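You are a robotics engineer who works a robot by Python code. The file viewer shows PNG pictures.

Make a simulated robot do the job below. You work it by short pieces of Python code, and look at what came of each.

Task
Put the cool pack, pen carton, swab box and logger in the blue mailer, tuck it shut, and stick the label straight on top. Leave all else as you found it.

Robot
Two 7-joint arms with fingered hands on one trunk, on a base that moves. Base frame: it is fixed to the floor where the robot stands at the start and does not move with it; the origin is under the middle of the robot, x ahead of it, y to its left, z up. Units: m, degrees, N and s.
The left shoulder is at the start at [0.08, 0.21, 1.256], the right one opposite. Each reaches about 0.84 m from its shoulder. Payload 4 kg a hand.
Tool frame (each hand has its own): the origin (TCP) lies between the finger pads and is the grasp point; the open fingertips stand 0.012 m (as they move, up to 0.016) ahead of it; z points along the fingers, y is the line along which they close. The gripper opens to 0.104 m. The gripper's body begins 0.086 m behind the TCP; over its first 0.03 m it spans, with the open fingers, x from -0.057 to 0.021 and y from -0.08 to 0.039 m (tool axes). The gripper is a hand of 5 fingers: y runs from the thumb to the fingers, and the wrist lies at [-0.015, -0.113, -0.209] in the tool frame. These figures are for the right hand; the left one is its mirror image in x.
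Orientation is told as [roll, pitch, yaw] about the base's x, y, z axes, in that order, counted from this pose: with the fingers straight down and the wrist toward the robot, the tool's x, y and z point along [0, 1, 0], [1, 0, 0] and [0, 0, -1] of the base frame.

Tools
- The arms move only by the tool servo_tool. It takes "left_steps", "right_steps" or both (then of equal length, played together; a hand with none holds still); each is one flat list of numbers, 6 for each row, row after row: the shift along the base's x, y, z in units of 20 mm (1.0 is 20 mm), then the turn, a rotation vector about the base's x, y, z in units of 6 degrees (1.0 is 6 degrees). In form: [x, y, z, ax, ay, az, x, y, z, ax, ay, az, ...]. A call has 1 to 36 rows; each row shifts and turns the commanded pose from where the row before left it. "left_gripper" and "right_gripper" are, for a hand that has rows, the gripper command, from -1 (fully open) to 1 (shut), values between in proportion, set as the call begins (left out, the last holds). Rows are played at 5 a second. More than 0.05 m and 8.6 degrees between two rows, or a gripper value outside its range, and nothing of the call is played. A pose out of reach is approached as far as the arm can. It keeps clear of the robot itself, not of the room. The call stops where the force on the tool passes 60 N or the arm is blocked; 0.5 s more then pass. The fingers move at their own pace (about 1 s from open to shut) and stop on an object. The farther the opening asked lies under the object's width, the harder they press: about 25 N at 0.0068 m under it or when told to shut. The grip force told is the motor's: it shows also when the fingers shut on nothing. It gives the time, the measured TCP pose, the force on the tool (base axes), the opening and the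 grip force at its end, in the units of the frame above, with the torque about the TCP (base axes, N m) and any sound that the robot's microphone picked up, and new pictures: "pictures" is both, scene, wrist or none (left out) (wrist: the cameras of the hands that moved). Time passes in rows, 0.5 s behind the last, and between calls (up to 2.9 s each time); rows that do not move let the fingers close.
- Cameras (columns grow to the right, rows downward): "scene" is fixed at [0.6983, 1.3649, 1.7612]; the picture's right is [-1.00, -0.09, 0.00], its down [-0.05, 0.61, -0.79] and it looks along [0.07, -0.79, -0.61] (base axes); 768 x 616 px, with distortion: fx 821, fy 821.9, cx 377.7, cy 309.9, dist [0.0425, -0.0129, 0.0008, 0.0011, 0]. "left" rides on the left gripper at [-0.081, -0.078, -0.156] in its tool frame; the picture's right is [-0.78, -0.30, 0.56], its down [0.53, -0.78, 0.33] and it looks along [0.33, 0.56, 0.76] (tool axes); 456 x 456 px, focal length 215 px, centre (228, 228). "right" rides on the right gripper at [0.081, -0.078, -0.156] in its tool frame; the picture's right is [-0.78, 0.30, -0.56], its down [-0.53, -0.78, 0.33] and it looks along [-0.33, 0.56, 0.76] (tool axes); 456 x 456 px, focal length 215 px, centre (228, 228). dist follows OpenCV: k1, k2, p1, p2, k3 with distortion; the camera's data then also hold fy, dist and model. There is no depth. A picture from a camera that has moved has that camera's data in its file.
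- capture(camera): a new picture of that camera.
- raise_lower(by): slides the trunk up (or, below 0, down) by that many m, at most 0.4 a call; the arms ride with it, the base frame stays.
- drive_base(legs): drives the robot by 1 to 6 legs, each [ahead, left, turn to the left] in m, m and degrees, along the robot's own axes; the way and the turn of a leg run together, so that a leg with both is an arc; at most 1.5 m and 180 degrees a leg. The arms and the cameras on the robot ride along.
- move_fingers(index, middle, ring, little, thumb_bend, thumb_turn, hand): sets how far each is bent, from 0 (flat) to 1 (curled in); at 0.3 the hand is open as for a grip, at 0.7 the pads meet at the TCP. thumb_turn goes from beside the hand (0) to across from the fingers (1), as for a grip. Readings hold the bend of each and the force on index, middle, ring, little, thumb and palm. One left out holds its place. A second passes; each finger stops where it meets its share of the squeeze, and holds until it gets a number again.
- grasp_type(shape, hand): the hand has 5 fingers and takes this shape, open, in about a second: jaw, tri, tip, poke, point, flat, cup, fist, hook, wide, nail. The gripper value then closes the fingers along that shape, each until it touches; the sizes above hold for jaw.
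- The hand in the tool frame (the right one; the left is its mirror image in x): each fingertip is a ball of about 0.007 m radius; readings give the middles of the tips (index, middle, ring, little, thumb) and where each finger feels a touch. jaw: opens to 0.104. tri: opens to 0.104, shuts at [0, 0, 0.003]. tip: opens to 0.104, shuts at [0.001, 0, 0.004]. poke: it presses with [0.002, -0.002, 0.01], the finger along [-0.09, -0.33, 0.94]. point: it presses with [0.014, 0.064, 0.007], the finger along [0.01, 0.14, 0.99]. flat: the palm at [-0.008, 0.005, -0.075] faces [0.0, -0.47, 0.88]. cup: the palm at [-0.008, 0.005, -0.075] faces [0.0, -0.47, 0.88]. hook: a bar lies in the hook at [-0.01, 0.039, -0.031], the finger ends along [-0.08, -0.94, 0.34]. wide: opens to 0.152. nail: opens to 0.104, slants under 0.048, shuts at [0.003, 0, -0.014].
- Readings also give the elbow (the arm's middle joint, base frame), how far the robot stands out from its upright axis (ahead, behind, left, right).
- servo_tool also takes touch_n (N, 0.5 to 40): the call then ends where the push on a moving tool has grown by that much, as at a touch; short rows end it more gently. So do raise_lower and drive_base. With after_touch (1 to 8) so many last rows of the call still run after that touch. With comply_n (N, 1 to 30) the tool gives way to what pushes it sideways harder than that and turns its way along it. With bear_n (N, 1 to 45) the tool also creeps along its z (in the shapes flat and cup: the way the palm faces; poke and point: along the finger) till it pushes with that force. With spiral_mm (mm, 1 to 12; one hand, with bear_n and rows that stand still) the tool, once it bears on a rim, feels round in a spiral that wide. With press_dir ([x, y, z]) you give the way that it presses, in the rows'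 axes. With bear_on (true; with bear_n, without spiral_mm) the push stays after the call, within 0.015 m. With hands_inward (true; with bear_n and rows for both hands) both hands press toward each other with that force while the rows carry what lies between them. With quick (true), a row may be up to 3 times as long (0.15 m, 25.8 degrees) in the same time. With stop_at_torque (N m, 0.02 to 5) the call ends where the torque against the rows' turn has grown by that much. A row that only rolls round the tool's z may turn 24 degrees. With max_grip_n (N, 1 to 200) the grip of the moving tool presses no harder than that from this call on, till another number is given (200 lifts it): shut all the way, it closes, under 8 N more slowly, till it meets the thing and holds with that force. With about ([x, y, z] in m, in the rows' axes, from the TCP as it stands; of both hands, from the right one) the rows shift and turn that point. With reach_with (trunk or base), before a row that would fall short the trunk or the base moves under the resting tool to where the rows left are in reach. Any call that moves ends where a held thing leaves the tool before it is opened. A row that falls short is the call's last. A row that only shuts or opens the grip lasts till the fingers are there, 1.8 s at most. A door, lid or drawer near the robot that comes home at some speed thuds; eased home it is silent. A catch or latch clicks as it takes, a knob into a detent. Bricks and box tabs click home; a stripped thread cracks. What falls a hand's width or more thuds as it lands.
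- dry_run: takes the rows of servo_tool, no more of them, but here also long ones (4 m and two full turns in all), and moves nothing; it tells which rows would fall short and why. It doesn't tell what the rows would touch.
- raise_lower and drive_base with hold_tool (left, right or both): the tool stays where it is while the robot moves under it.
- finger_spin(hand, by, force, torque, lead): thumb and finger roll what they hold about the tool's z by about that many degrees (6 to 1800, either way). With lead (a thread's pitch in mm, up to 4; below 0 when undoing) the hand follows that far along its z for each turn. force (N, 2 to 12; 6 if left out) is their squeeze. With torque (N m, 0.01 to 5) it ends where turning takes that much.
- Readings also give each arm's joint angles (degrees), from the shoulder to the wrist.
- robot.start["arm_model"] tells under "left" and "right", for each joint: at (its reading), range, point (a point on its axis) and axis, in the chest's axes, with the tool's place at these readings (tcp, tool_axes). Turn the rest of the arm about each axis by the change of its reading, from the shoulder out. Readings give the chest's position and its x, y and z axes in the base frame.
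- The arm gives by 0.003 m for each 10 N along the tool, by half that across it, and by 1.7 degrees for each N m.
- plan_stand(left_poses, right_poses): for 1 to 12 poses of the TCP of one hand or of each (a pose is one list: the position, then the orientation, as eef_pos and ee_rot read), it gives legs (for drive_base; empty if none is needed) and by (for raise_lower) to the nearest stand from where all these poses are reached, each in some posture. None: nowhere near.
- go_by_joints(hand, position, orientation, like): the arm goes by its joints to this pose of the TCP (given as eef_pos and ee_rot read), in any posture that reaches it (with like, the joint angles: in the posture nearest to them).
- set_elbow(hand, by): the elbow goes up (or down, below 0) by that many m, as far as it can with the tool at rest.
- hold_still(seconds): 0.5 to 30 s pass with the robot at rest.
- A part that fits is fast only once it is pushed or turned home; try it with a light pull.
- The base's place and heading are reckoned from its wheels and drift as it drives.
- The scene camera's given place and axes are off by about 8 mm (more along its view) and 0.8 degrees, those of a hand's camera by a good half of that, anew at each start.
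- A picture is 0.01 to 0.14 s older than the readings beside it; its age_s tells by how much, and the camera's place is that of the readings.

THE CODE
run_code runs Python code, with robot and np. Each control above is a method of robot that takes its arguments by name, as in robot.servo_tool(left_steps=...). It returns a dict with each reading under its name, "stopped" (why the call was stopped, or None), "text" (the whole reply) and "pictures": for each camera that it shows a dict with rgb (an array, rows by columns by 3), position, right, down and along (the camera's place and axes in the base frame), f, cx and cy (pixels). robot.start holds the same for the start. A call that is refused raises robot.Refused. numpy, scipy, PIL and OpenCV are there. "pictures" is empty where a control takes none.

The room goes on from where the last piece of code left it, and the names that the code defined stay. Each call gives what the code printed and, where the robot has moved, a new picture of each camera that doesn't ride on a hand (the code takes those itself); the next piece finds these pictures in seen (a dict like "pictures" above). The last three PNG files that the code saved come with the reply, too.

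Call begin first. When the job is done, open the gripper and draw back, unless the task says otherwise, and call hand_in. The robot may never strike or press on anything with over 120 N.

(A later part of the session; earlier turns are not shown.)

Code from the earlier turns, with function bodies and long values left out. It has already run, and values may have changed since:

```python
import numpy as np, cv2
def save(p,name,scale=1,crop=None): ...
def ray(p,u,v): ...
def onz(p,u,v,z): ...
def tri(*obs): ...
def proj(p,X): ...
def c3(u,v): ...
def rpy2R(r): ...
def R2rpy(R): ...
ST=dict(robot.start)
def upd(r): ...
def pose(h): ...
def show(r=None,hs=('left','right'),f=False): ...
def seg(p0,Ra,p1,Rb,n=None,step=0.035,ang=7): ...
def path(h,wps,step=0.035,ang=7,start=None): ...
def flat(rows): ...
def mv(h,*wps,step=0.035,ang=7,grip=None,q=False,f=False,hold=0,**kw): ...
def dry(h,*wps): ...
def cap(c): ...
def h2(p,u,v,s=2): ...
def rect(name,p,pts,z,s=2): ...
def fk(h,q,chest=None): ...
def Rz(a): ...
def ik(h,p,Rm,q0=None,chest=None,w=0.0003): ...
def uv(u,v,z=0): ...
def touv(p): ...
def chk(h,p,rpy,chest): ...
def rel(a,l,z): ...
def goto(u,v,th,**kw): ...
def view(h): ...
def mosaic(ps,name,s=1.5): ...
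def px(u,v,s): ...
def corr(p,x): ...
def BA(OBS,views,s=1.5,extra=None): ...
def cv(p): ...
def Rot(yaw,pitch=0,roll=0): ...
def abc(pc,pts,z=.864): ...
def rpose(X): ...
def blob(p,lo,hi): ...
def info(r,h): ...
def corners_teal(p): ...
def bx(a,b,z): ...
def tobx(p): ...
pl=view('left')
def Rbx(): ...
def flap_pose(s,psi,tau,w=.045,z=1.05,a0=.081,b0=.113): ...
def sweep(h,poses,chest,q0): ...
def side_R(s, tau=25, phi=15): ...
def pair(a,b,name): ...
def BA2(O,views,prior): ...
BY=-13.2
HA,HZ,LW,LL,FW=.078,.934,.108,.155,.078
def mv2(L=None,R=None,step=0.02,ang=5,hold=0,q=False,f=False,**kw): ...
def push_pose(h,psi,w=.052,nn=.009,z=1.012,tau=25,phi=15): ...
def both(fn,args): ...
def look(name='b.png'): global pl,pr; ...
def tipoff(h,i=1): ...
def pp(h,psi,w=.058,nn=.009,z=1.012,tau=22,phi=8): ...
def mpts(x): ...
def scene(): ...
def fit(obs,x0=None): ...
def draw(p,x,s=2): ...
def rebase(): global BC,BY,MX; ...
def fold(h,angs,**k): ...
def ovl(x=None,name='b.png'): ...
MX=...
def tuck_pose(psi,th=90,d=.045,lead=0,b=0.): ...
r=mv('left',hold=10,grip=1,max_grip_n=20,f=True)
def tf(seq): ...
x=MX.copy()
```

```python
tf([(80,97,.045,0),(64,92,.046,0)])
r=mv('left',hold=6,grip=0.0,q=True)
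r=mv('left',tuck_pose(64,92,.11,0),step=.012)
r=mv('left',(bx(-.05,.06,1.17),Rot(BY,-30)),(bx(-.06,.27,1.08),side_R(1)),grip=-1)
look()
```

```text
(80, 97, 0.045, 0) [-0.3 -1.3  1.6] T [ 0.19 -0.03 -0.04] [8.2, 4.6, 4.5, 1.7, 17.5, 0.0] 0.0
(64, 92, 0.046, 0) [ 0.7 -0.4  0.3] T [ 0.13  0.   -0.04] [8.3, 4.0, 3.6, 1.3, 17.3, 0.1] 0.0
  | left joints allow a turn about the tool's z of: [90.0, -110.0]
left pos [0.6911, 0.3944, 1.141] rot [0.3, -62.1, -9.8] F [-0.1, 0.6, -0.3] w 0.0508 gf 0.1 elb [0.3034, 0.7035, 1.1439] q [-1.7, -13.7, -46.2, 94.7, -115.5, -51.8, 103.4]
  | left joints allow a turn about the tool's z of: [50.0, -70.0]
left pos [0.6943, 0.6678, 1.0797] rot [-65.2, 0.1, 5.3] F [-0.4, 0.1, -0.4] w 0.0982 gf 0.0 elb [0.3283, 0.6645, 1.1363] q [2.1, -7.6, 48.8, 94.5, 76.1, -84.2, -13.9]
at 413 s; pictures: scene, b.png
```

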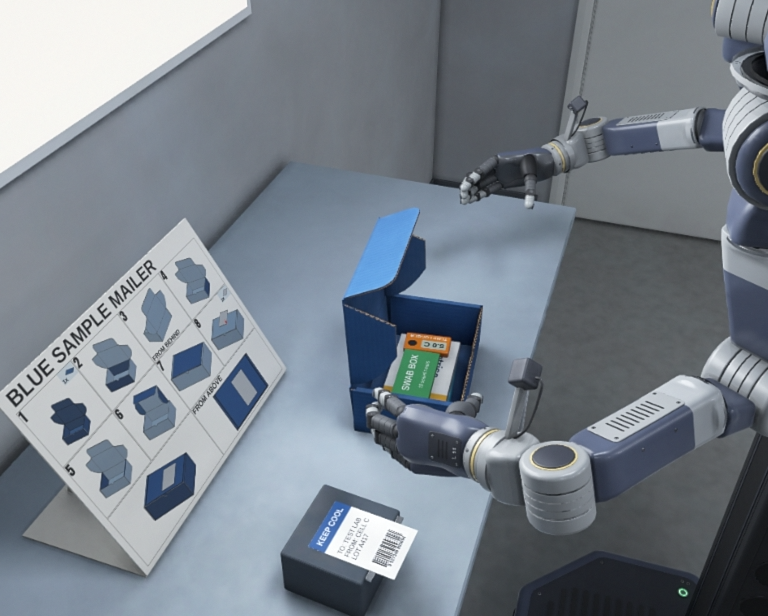

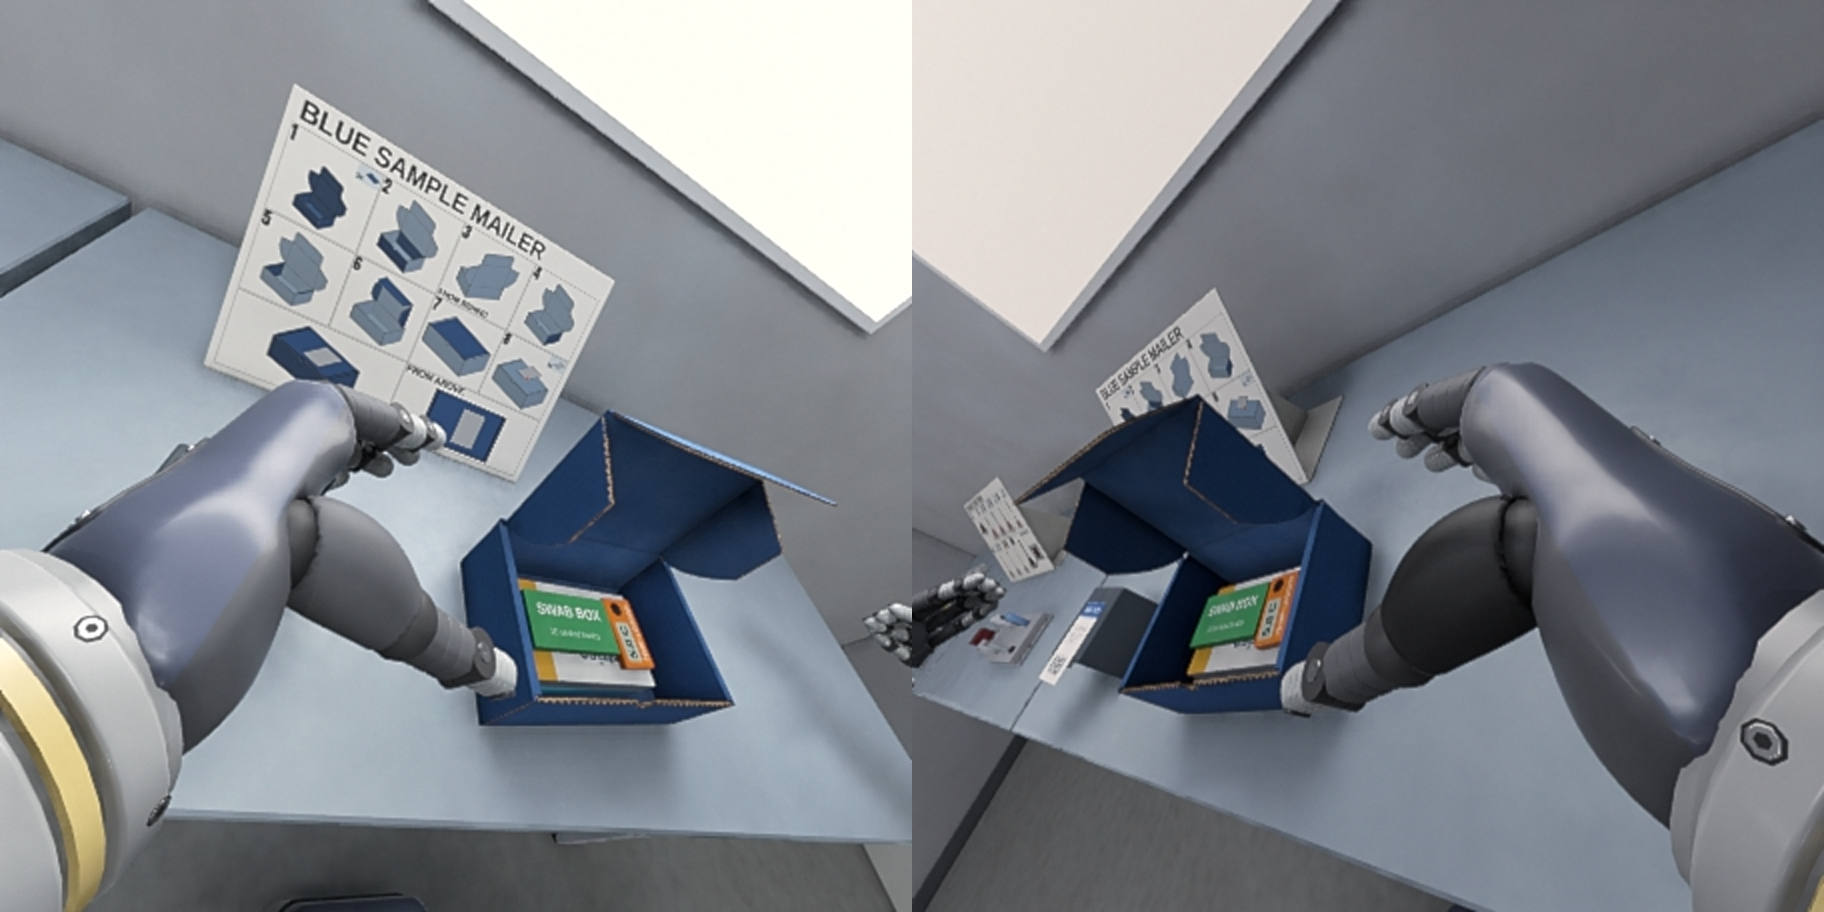

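```python
x0=MX.copy();x0[6]=70
MX=fit([(pl,dict(LC=(608,412),RC=(764,481),LF=(613,505),LG=(571,545),RF=(782,553),RG=(737,579),FLb=(479,725),FRb=(668,724),FRt=(733,704),BLt=(501,520),BLb=(461,561),tuckR=(837,504))),
 (pr,dict(RC=(287,396),LC=(171,479),RF=(273,485),RG=(324,523),LF=(151,550),LG=(187,572),FLt=(206,692),FLb=(272,713),BRt=(412,501),BRb=(460,542),tuckL=(104,501)))],x0)
rebase();ovl()
```

```text
fit [ 0.0061 -0.0004  2.4576 95.9164 80.3815 95.6139 69.4124] rms 2.23
box at [0.6131 0.532  0.    ] -7.257221817362981
at 413 s; pictures: b.png
```

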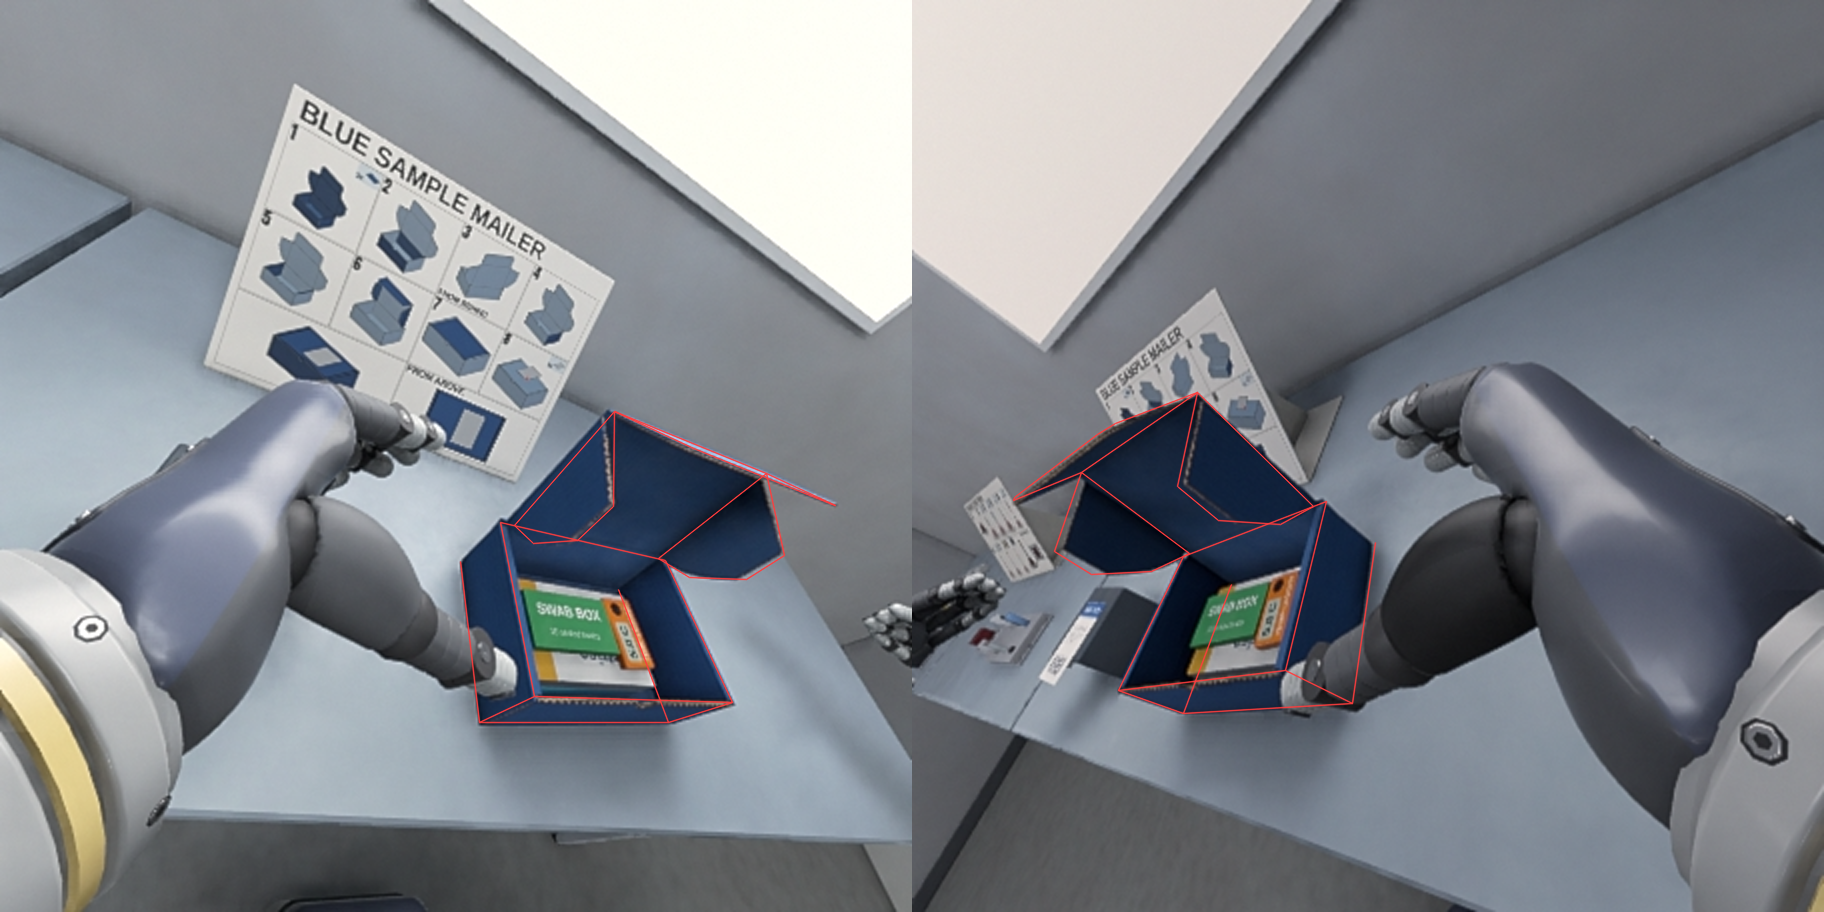

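```python
def lidpt(th,s,n,b=0):
    t=np.radians(th);return np.array([HA,b,HZ])+s*np.array([-np.cos(t),0,np.sin(t)])+n*np.array([np.sin(t),0,np.cos(t)])
def lid_pose(th,s=.137,n=.0095,pitch=0,b=0.005,h='left'):
    Rm=Rot(BY,pitch);return bx(*lidpt(th,s,n,b))-Rm@tipoff(h),Rm
mv('left',(bx(-.04,.2,1.19),Rot(BY-25,-10)),(bx(.02,.08,1.2),Rot(BY-10,-5)),q=True)
r=upd(robot.move_fingers(index=.5,middle=.5,ring=.5,little=.45,thumb_bend=.1,thumb_turn=.2,hand='left'))
r=mv('left',lid_pose(96,.23,.025,0),hold=4,f=True)
r=mv('left',lid_pose(96,.139,.022,3),step=.01,touch_n=3,f=True)
def lf(seq):
    for a in seq:
        r=mv('left',lid_pose(*a),step=.005,ang=2.5,hold=3,q=True)
        print(a,(Rz(-BY)@r['left_mean force']).round(1),r['left_finger forces'],[t for t in (r.get('left_touch') or []) if t])
        if r['stopped'] or np.linalg.norm(r['left_mean force'])>8: break
lf([(96,.139,.0095,3),(88,.138,.0095,3),(80,.136,.0095,2),(72,.134,.0095,0)])
look();x=MX.copy();x[3]=72;ovl(x)
```

```text
| left joints allow a turn about the tool's z of: [150.0, -110.0]
left pos [0.8019, 0.3726, 1.162] rot [0.0, -0.4, -7.0] F [-0.4, 0.3, -0.1] w 0.1235 gf 0.1 elb [0.4903, 0.5341, 1.19] q [-38.8, 39.2, 13.2, 85.8, -26.3, -89.7, 22.6]
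   ff [0.0, 0.0, 0.1, 0.0, 0.0, 0.0] bend [0.46, 0.5, 0.5, 0.45, 0.2, 0.29] tips [[-0.0068, 0.0375, 0.0057], [0.0111, 0.0331, 0.0046], [0.0269, 0.0342, 0.0], [0.0418, 0.0423, -0.013], [-0.093, -0.0584, -0.0474]]
  | left joints allow a turn about the tool's z of: [140.0, -100.0]
left pos [0.7906, 0.3741, 1.0764] rot [-0.2, 3.0, -7.2] F [-0.2, 0.1, 0.1] w 0.1301 gf 0.1 elb [0.4668, 0.56, 1.1647] q [-39.1, 31.3, 14.2, 80.6, -23.4, -80.5, 27.0]
   ff [0.1, 0.0, 0.0, 0.0, 0.1, 0.0] bend [0.5, 0.5, 0.5, 0.44, 0.05, 0.2] tips [[-0.0063, 0.0328, 0.0041], [0.0111, 0.0331, 0.0046], [0.0284, 0.0336, 0.0001], [0.0431, 0.0423, -0.0124], [-0.0992, -0.0552, -0.0615]]
(96, 0.139, 0.0095, 3) [0.  0.1 0. ] [0.1, 0.1, 0.0, 0.0, 0.0, 0.0] []
(88, 0.138, 0.0095, 3) [ 1.  -0.  -0.5] [0.2, 0.2, 0.2, 0.0, 0.0, 0.1] []
(80, 0.136, 0.0095, 2) [ 1.3 -0.1  0.4] [0.6, 0.7, 0.1, 0.1, 0.1, 0.1] [[-0.0083, 0.0283, 0.0048], [0.0114, 0.0284, 0.0051]]
(72, 0.134, 0.0095, 0) [ 1.1 -0.6  0.9] [0.4, 0.6, 0.4, 0.0, 0.0, 0.0] [[0.0107, 0.0275, 0.0051], [0.0276, 0.027, 0.0019]]
at 434 s; pictures: scene, b.png
```

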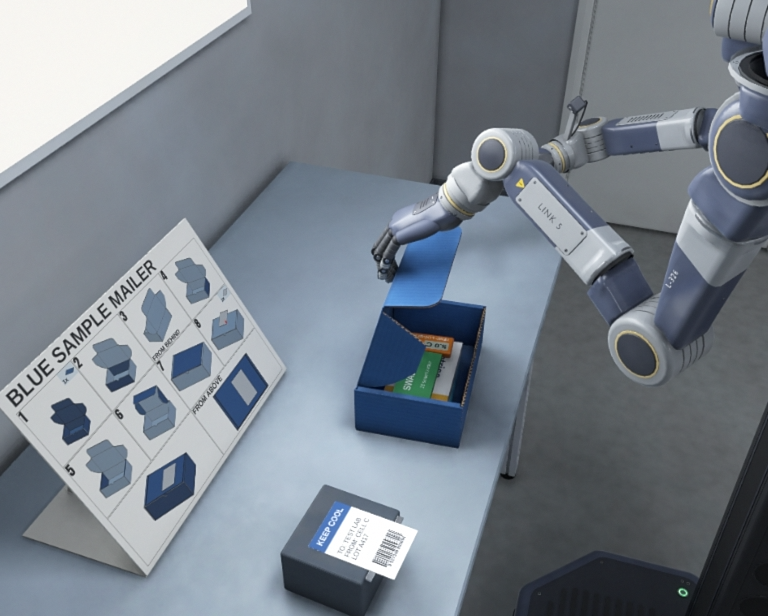

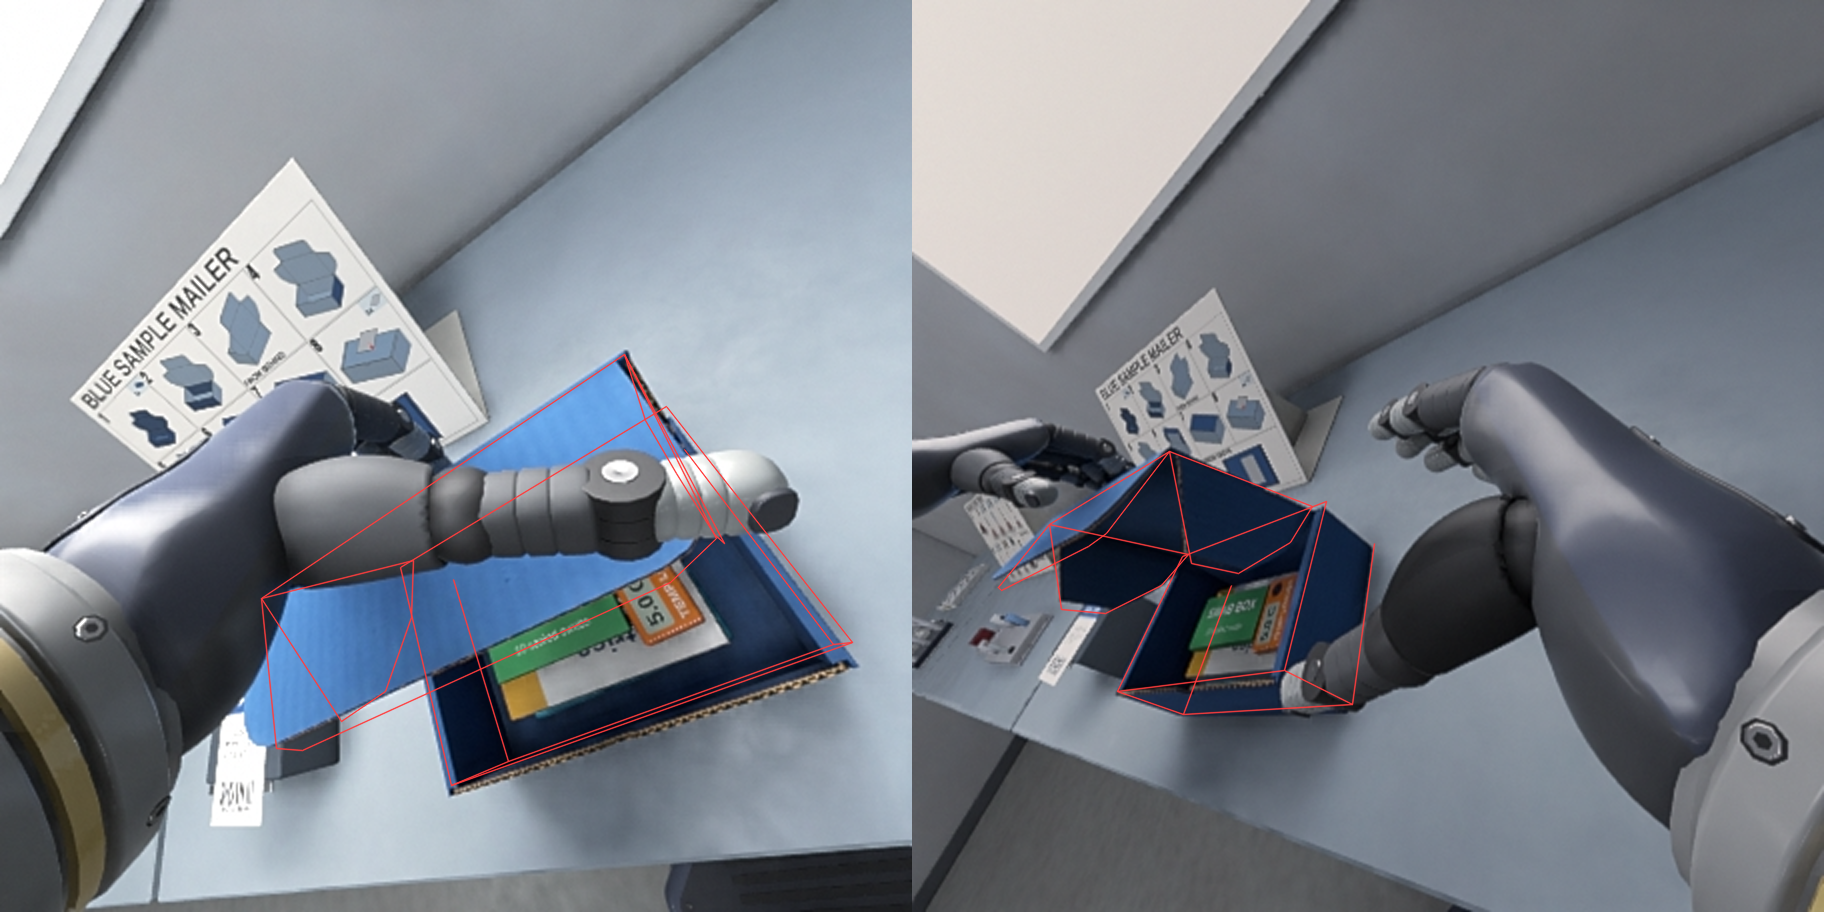

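```python
BC=bx(-.006,0,0);BY-=1
lf([(64,.133,.0095,0),(56,.132,.0095,0),(50,.131,.0095,0),(44,.13,.0095,0)])
look();x=MX.copy();x[3]=44;ovl(x,'a.png')
Sc=scene();save(Sc,'s.png',4,(320,240,520,460))
```

```text
(64, 0.133, 0.0095, 0) [1.4 0.1 1. ] [1.1, 0.9, 0.0, 0.0, 0.1, 0.0] [[-0.0053, 0.0283, 0.0067], [0.0083, 0.0271, 0.0077]]
(56, 0.132, 0.0095, 0) [1.3 0.3 1.3] [0.5, 0.1, 0.9, 0.0, 0.0, 0.0] [[-0.0052, 0.031, 0.005], [0.0285, 0.0293, 0.0039]]
(50, 0.131, 0.0095, 0) [1.3 0.  0.9] [1.2, 0.8, 0.0, 0.0, 0.0, 0.0] [[-0.0091, 0.0228, 0.0085], [0.0096, 0.0233, 0.0061]]
(44, 0.13, 0.0095, 0) [ 1.2 -0.1  1. ] [0.9, 0.0, 0.0, 0.0, 0.1, 0.0] [[-0.0062, 0.0284, 0.0077]]
at 446 s; pictures: scene, b.png, a.png, s.png
```

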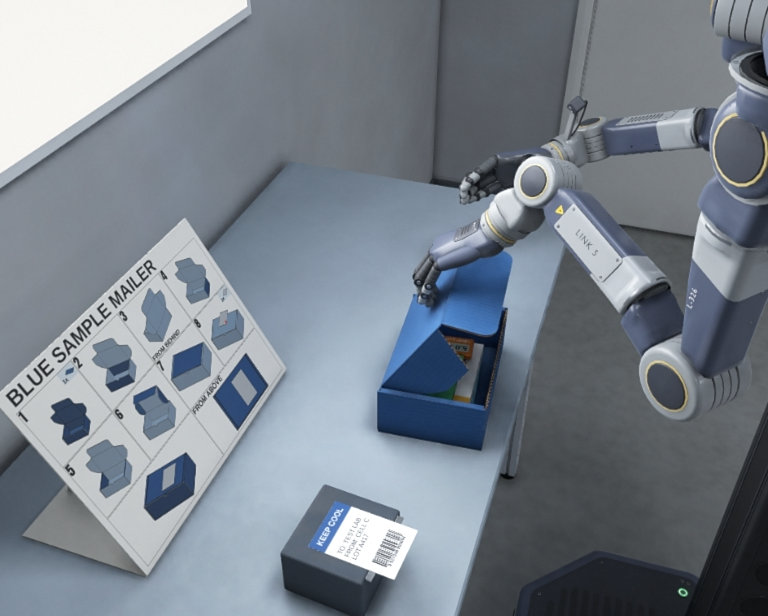

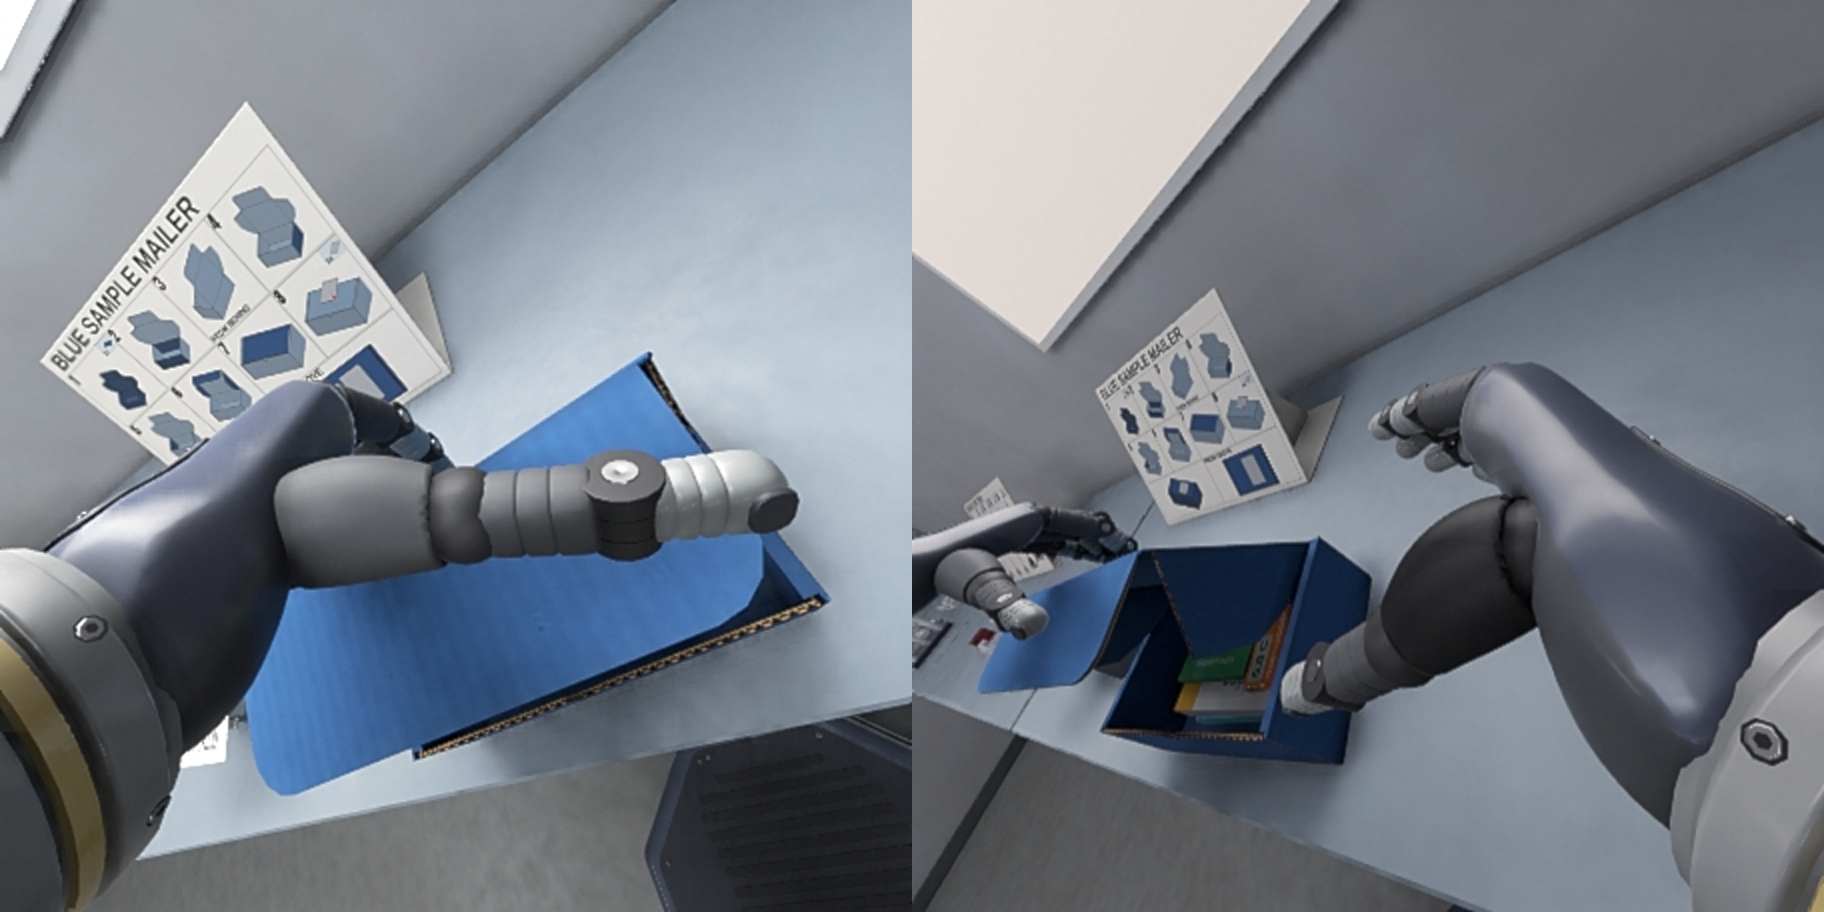

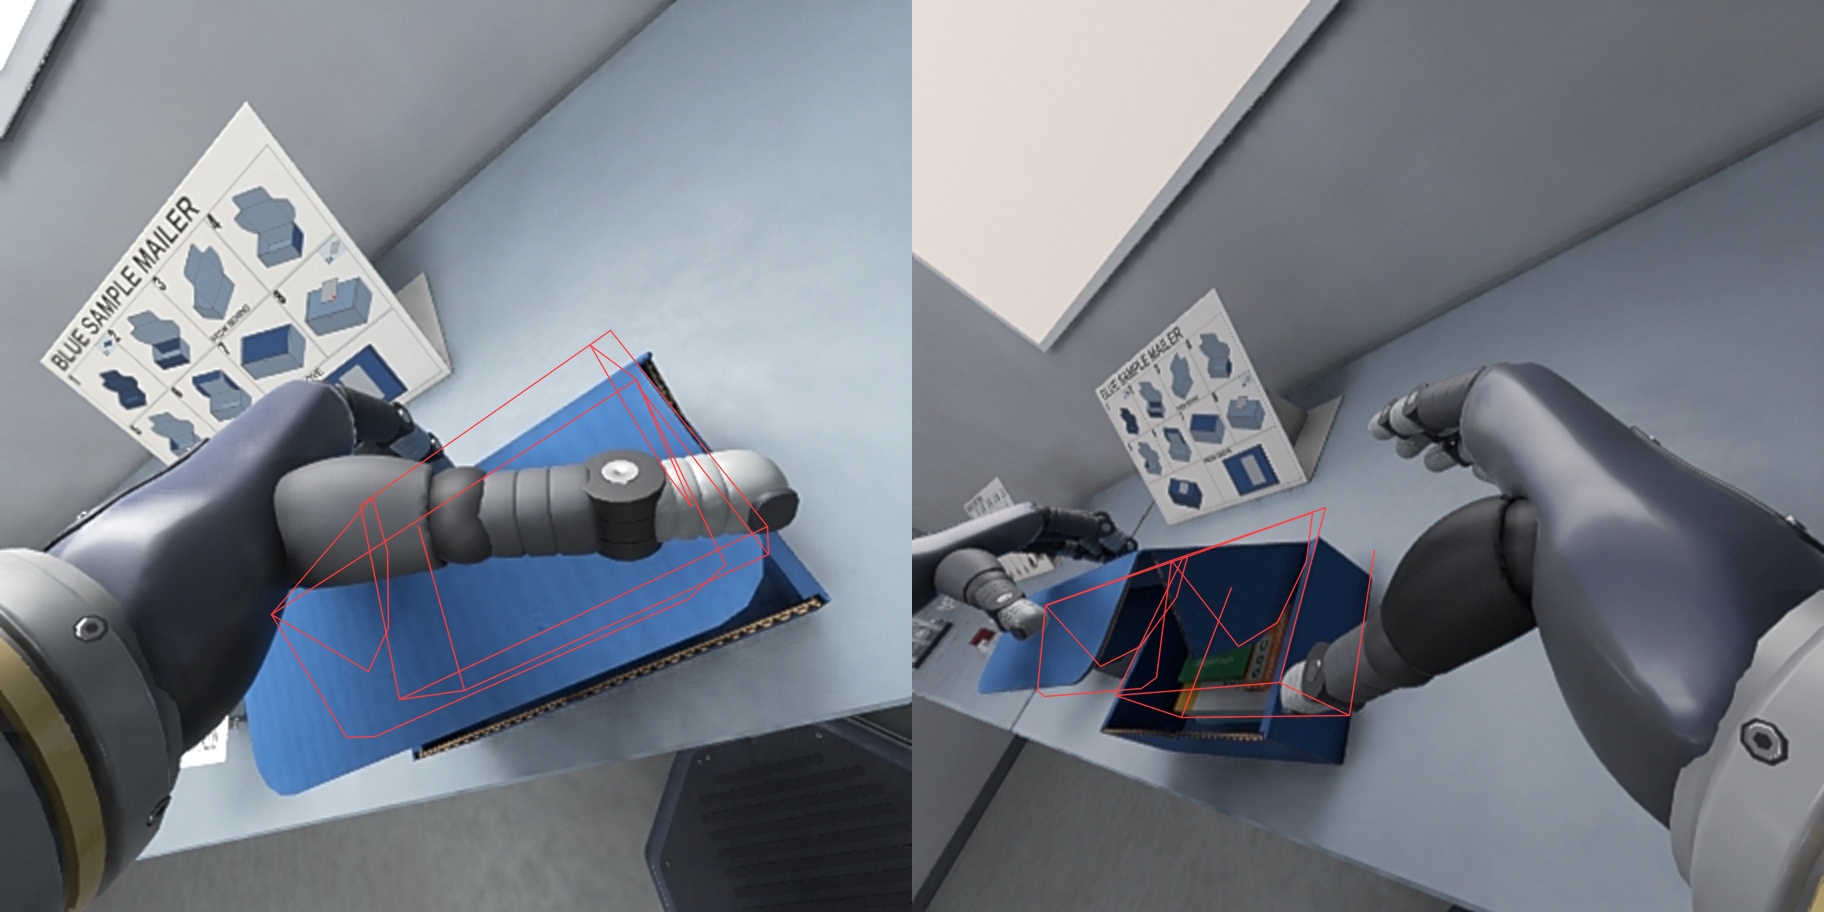

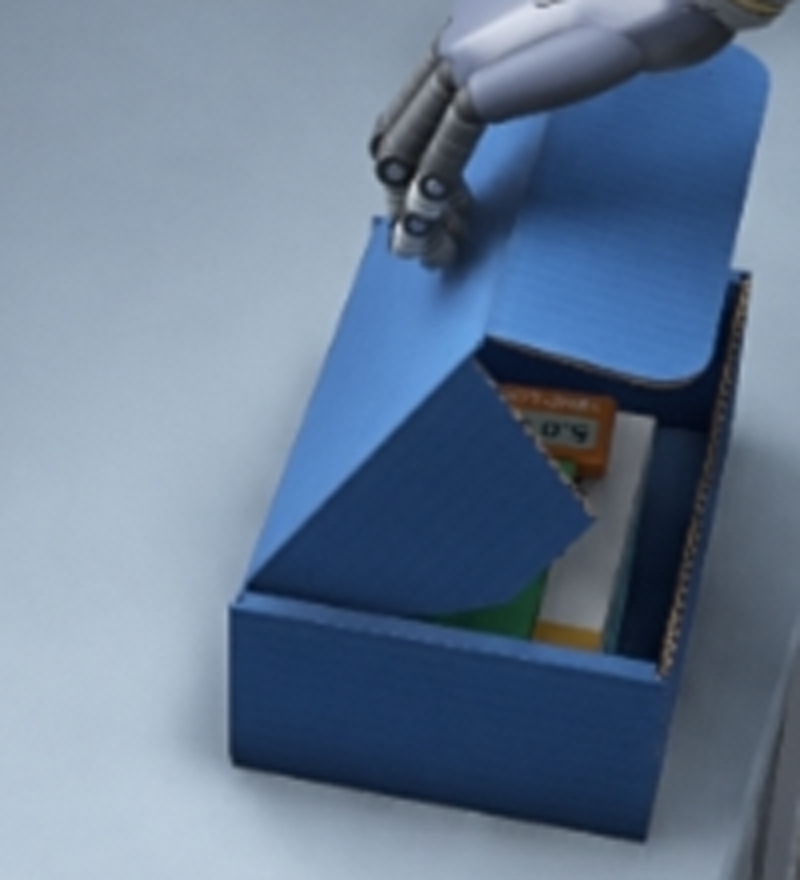

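```python
x0=MX.copy();x0[3]=55;x0[0]=-.03
MX=fit([(pl,dict(RC=(650,353),FRt=(828,601),FLt=(415,760))),
 (pr,dict(RC=(232,549),RF=(279,657),FLt=(189,732),FRb=(431,764),BRt=(408,538),BRb=(459,580),tuckL=(68,690))),
 (Sc,dict(LC=(441,324),LF=(468.5,369.5),FLb=(481,450),BLb=(378,431),BLt=(377.5,391),FLt=(484.5,409),FRt=(507.5,308)))],x0)
rebase()
def tolid(p,th):
    q=tobx(p)-[HA,0,HZ];t=np.radians(th);return np.array([q@[-np.cos(t),0,np.sin(t)],q@[np.sin(t),0,np.cos(t)],q[1]])
def tips(h): p,Rm=pose(h);return [p+Rm@np.array(t) for t in ST[h+'_fingertips']]
print([tolid(t,MX[3]) for t in tips('left')])
print('table edge',touv(onz(*h2(cv(pl),140,858),.85)),touv(onz(*h2(cv(pl),700,745),.85)))
```

```text
fit [-0.0346 -0.0032 -0.5407 57.5912 83.9768 95.8341 69.2943] rms 1.75
box at [0.5729 0.5259 0.    ] -8.797923698642364
[array([ 0.1082,  0.0097, -0.0099]), array([0.1065, 0.0117, 0.0118]), array([0.1121, 0.012 , 0.0245]), array([0.118 , 0.0254, 0.0399]), array([ 0.2128, -0.0298, -0.1031])]
table edge [0.4627 1.1467 0.85  ] [0.4491 0.4921 0.85  ]
at 446 s; pictures: none, as the robot has not moved
```

```python
lf([(52,.099,.0105,0,.008),(46,.094,.0105,0,.008),(40,.091,.0105,0,.008),(34,.089,.0105,0,.008)])
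look();x=MX.copy();x[3]=34;ovl(x)
Sc=scene();save(Sc,'s.png',4,(340,240,540,460))
```

```text
(52, 0.099, 0.0105, 0, 0.008) [ 1.1 -0.1  1.6] [1.2, 1.0, 0.0, 0.0, 0.1, 0.0] [[-0.0082, 0.0262, 0.0089], [0.0106, 0.0273, 0.009]]
(46, 0.094, 0.0105, 0, 0.008) [1.2 0.4 1.4] [1.7, 0.0, 0.0, 0.0, 0.1, 0.0] [[-0.0061, 0.0298, 0.0079]]
(40, 0.091, 0.0105, 0, 0.008) [1.3 0.3 2.7] [0.0, 2.0, 0.0, 0.0, 0.1, 0.0] [[0.0091, 0.0308, 0.0124]]
(34, 0.089, 0.0105, 0, 0.008) [0.8 0.7 2.1] [1.6, 0.0, 0.0, 0.0, 0.0, 0.0] [[-0.0053, 0.0298, 0.0086]]
at 456 s; pictures: scene, b.png, s.png
```

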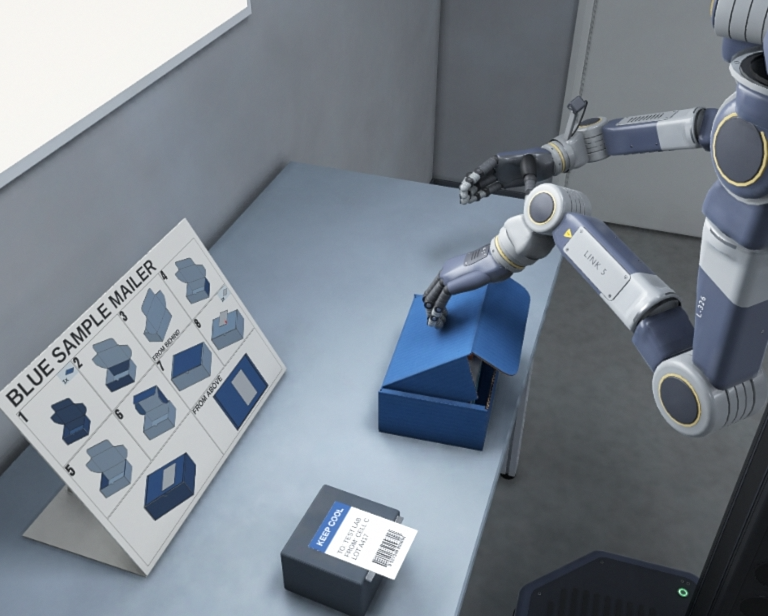

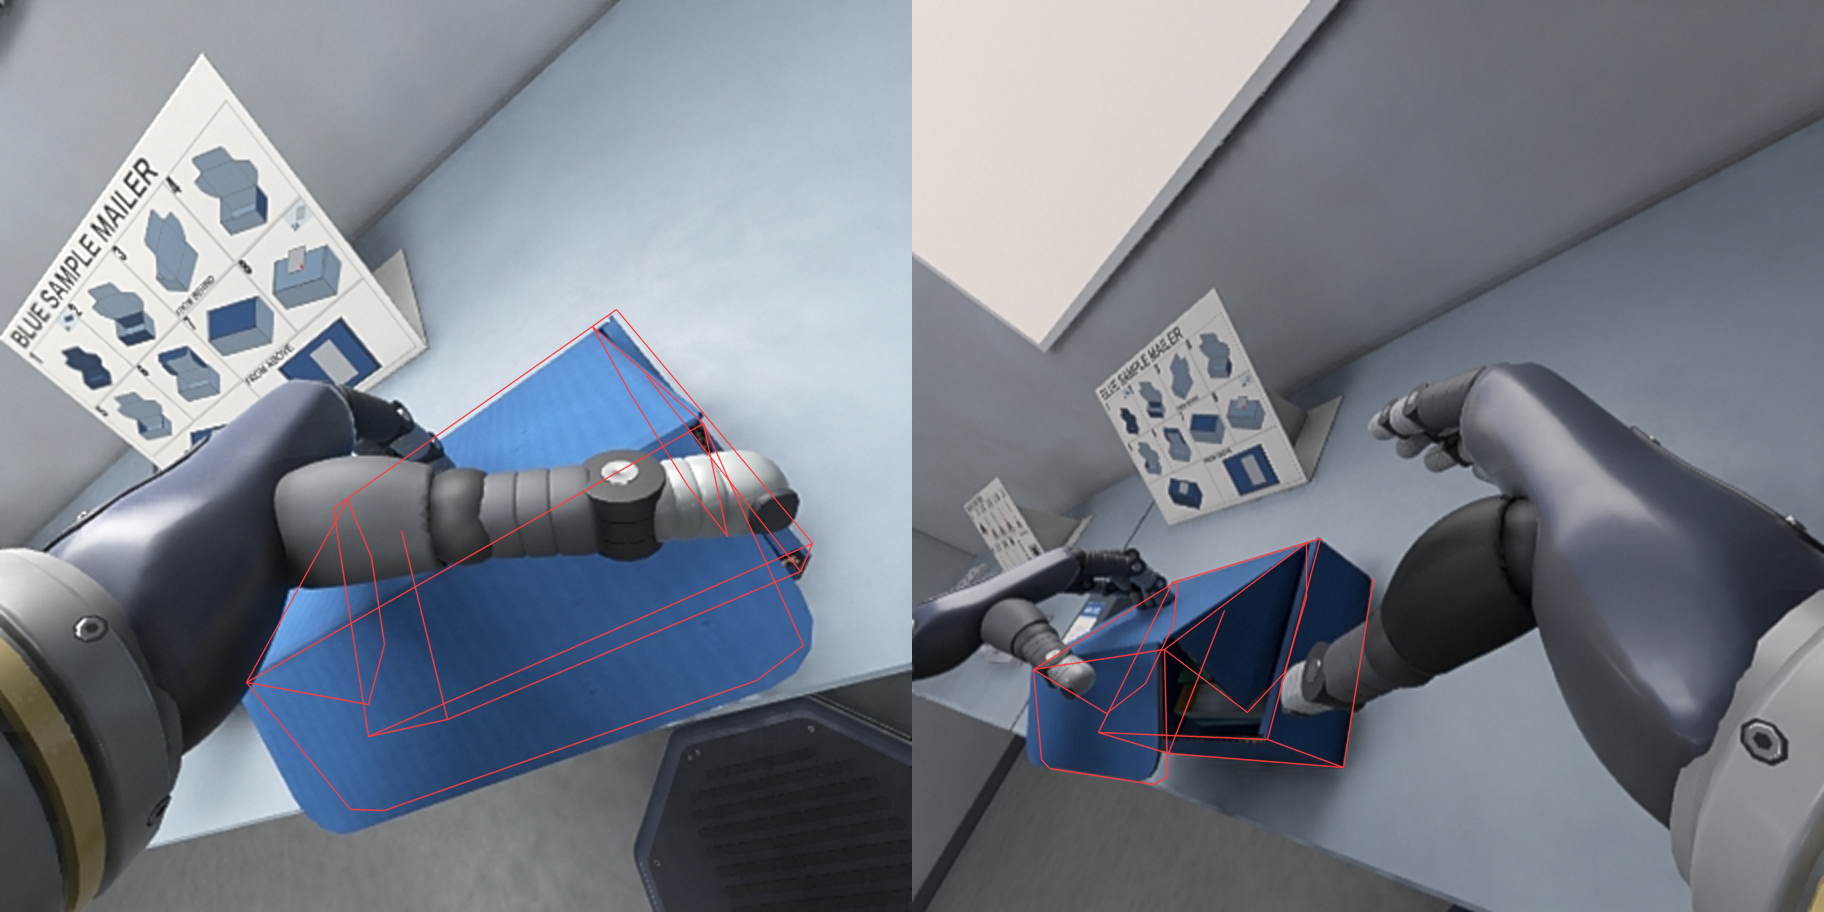

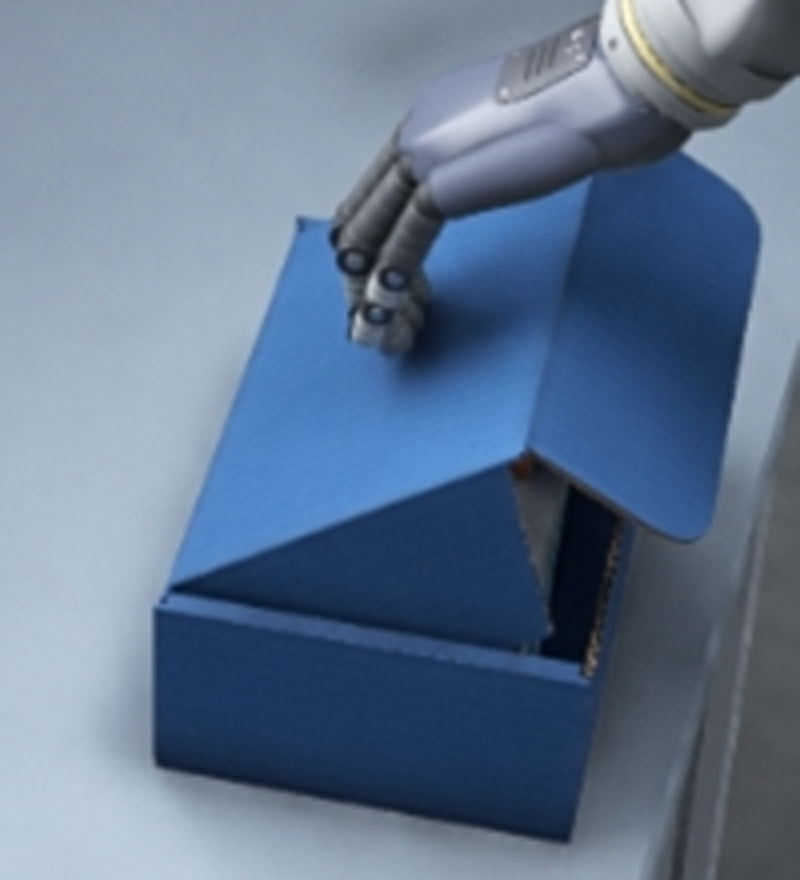

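```python
lf([(27,.089,.0105,0,.008),(20,.089,.0105,0,.008),(14,.089,.0105,0,.008)])
Sc=scene();save(Sc,'s.png',4,(340,240,540,460))
lf([(30,.092,.0105,0,.008),(45,.097,.014,0,.008)])
mv('left',(bx(.04,.01,1.12),Rot(BY,-5)),step=.012,q=True)
mv('left',(bx(-.02,.14,1.14),Rot(BY-25,-10)),(bx(-.06,.27,1.06),side_R(1)),grip=-1)
look()
```

```text
(27, 0.089, 0.0105, 0, 0.008) [ 0.8 -0.3  1.7] [1.5, 0.0, 0.1, 0.0, 0.0, 0.1] [[-0.0069, 0.0317, 0.0101]]
(20, 0.089, 0.0105, 0, 0.008) [0.3 0.2 1.8] [0.1, 1.3, 0.0, 0.1, 0.1, 0.1] [[0.0111, 0.0381, 0.012]]
(14, 0.089, 0.0105, 0, 0.008) [0.3 0.1 1.5] [0.2, 1.3, 0.0, 0.0, 0.0, 0.0] [[0.0077, 0.0361, 0.0127]]
(30, 0.092, 0.0105, 0, 0.008) [0.3 0.2 0.1] [0.1, 0.0, 0.0, 0.0, 0.0, 0.0] []
(45, 0.097, 0.014, 0, 0.008) [-0.1  0.1  0. ] [0.0, 0.0, 0.1, 0.0, 0.0, 0.1] []
  | left joints allow a turn about the tool's z of: [50.0, -80.0]
left pos [0.653, 0.6678, 1.0605] rot [-64.8, 0.0, 6.3] F [-0.5, -0.8, 0.4] w 0.0976 gf 0.0 elb [0.261, 0.6932, 1.1582] q [-5.9, -21.3, 49.6, 95.7, 87.9, -74.5, -19.1]
at 474 s; pictures: scene, s.png, b.png
```

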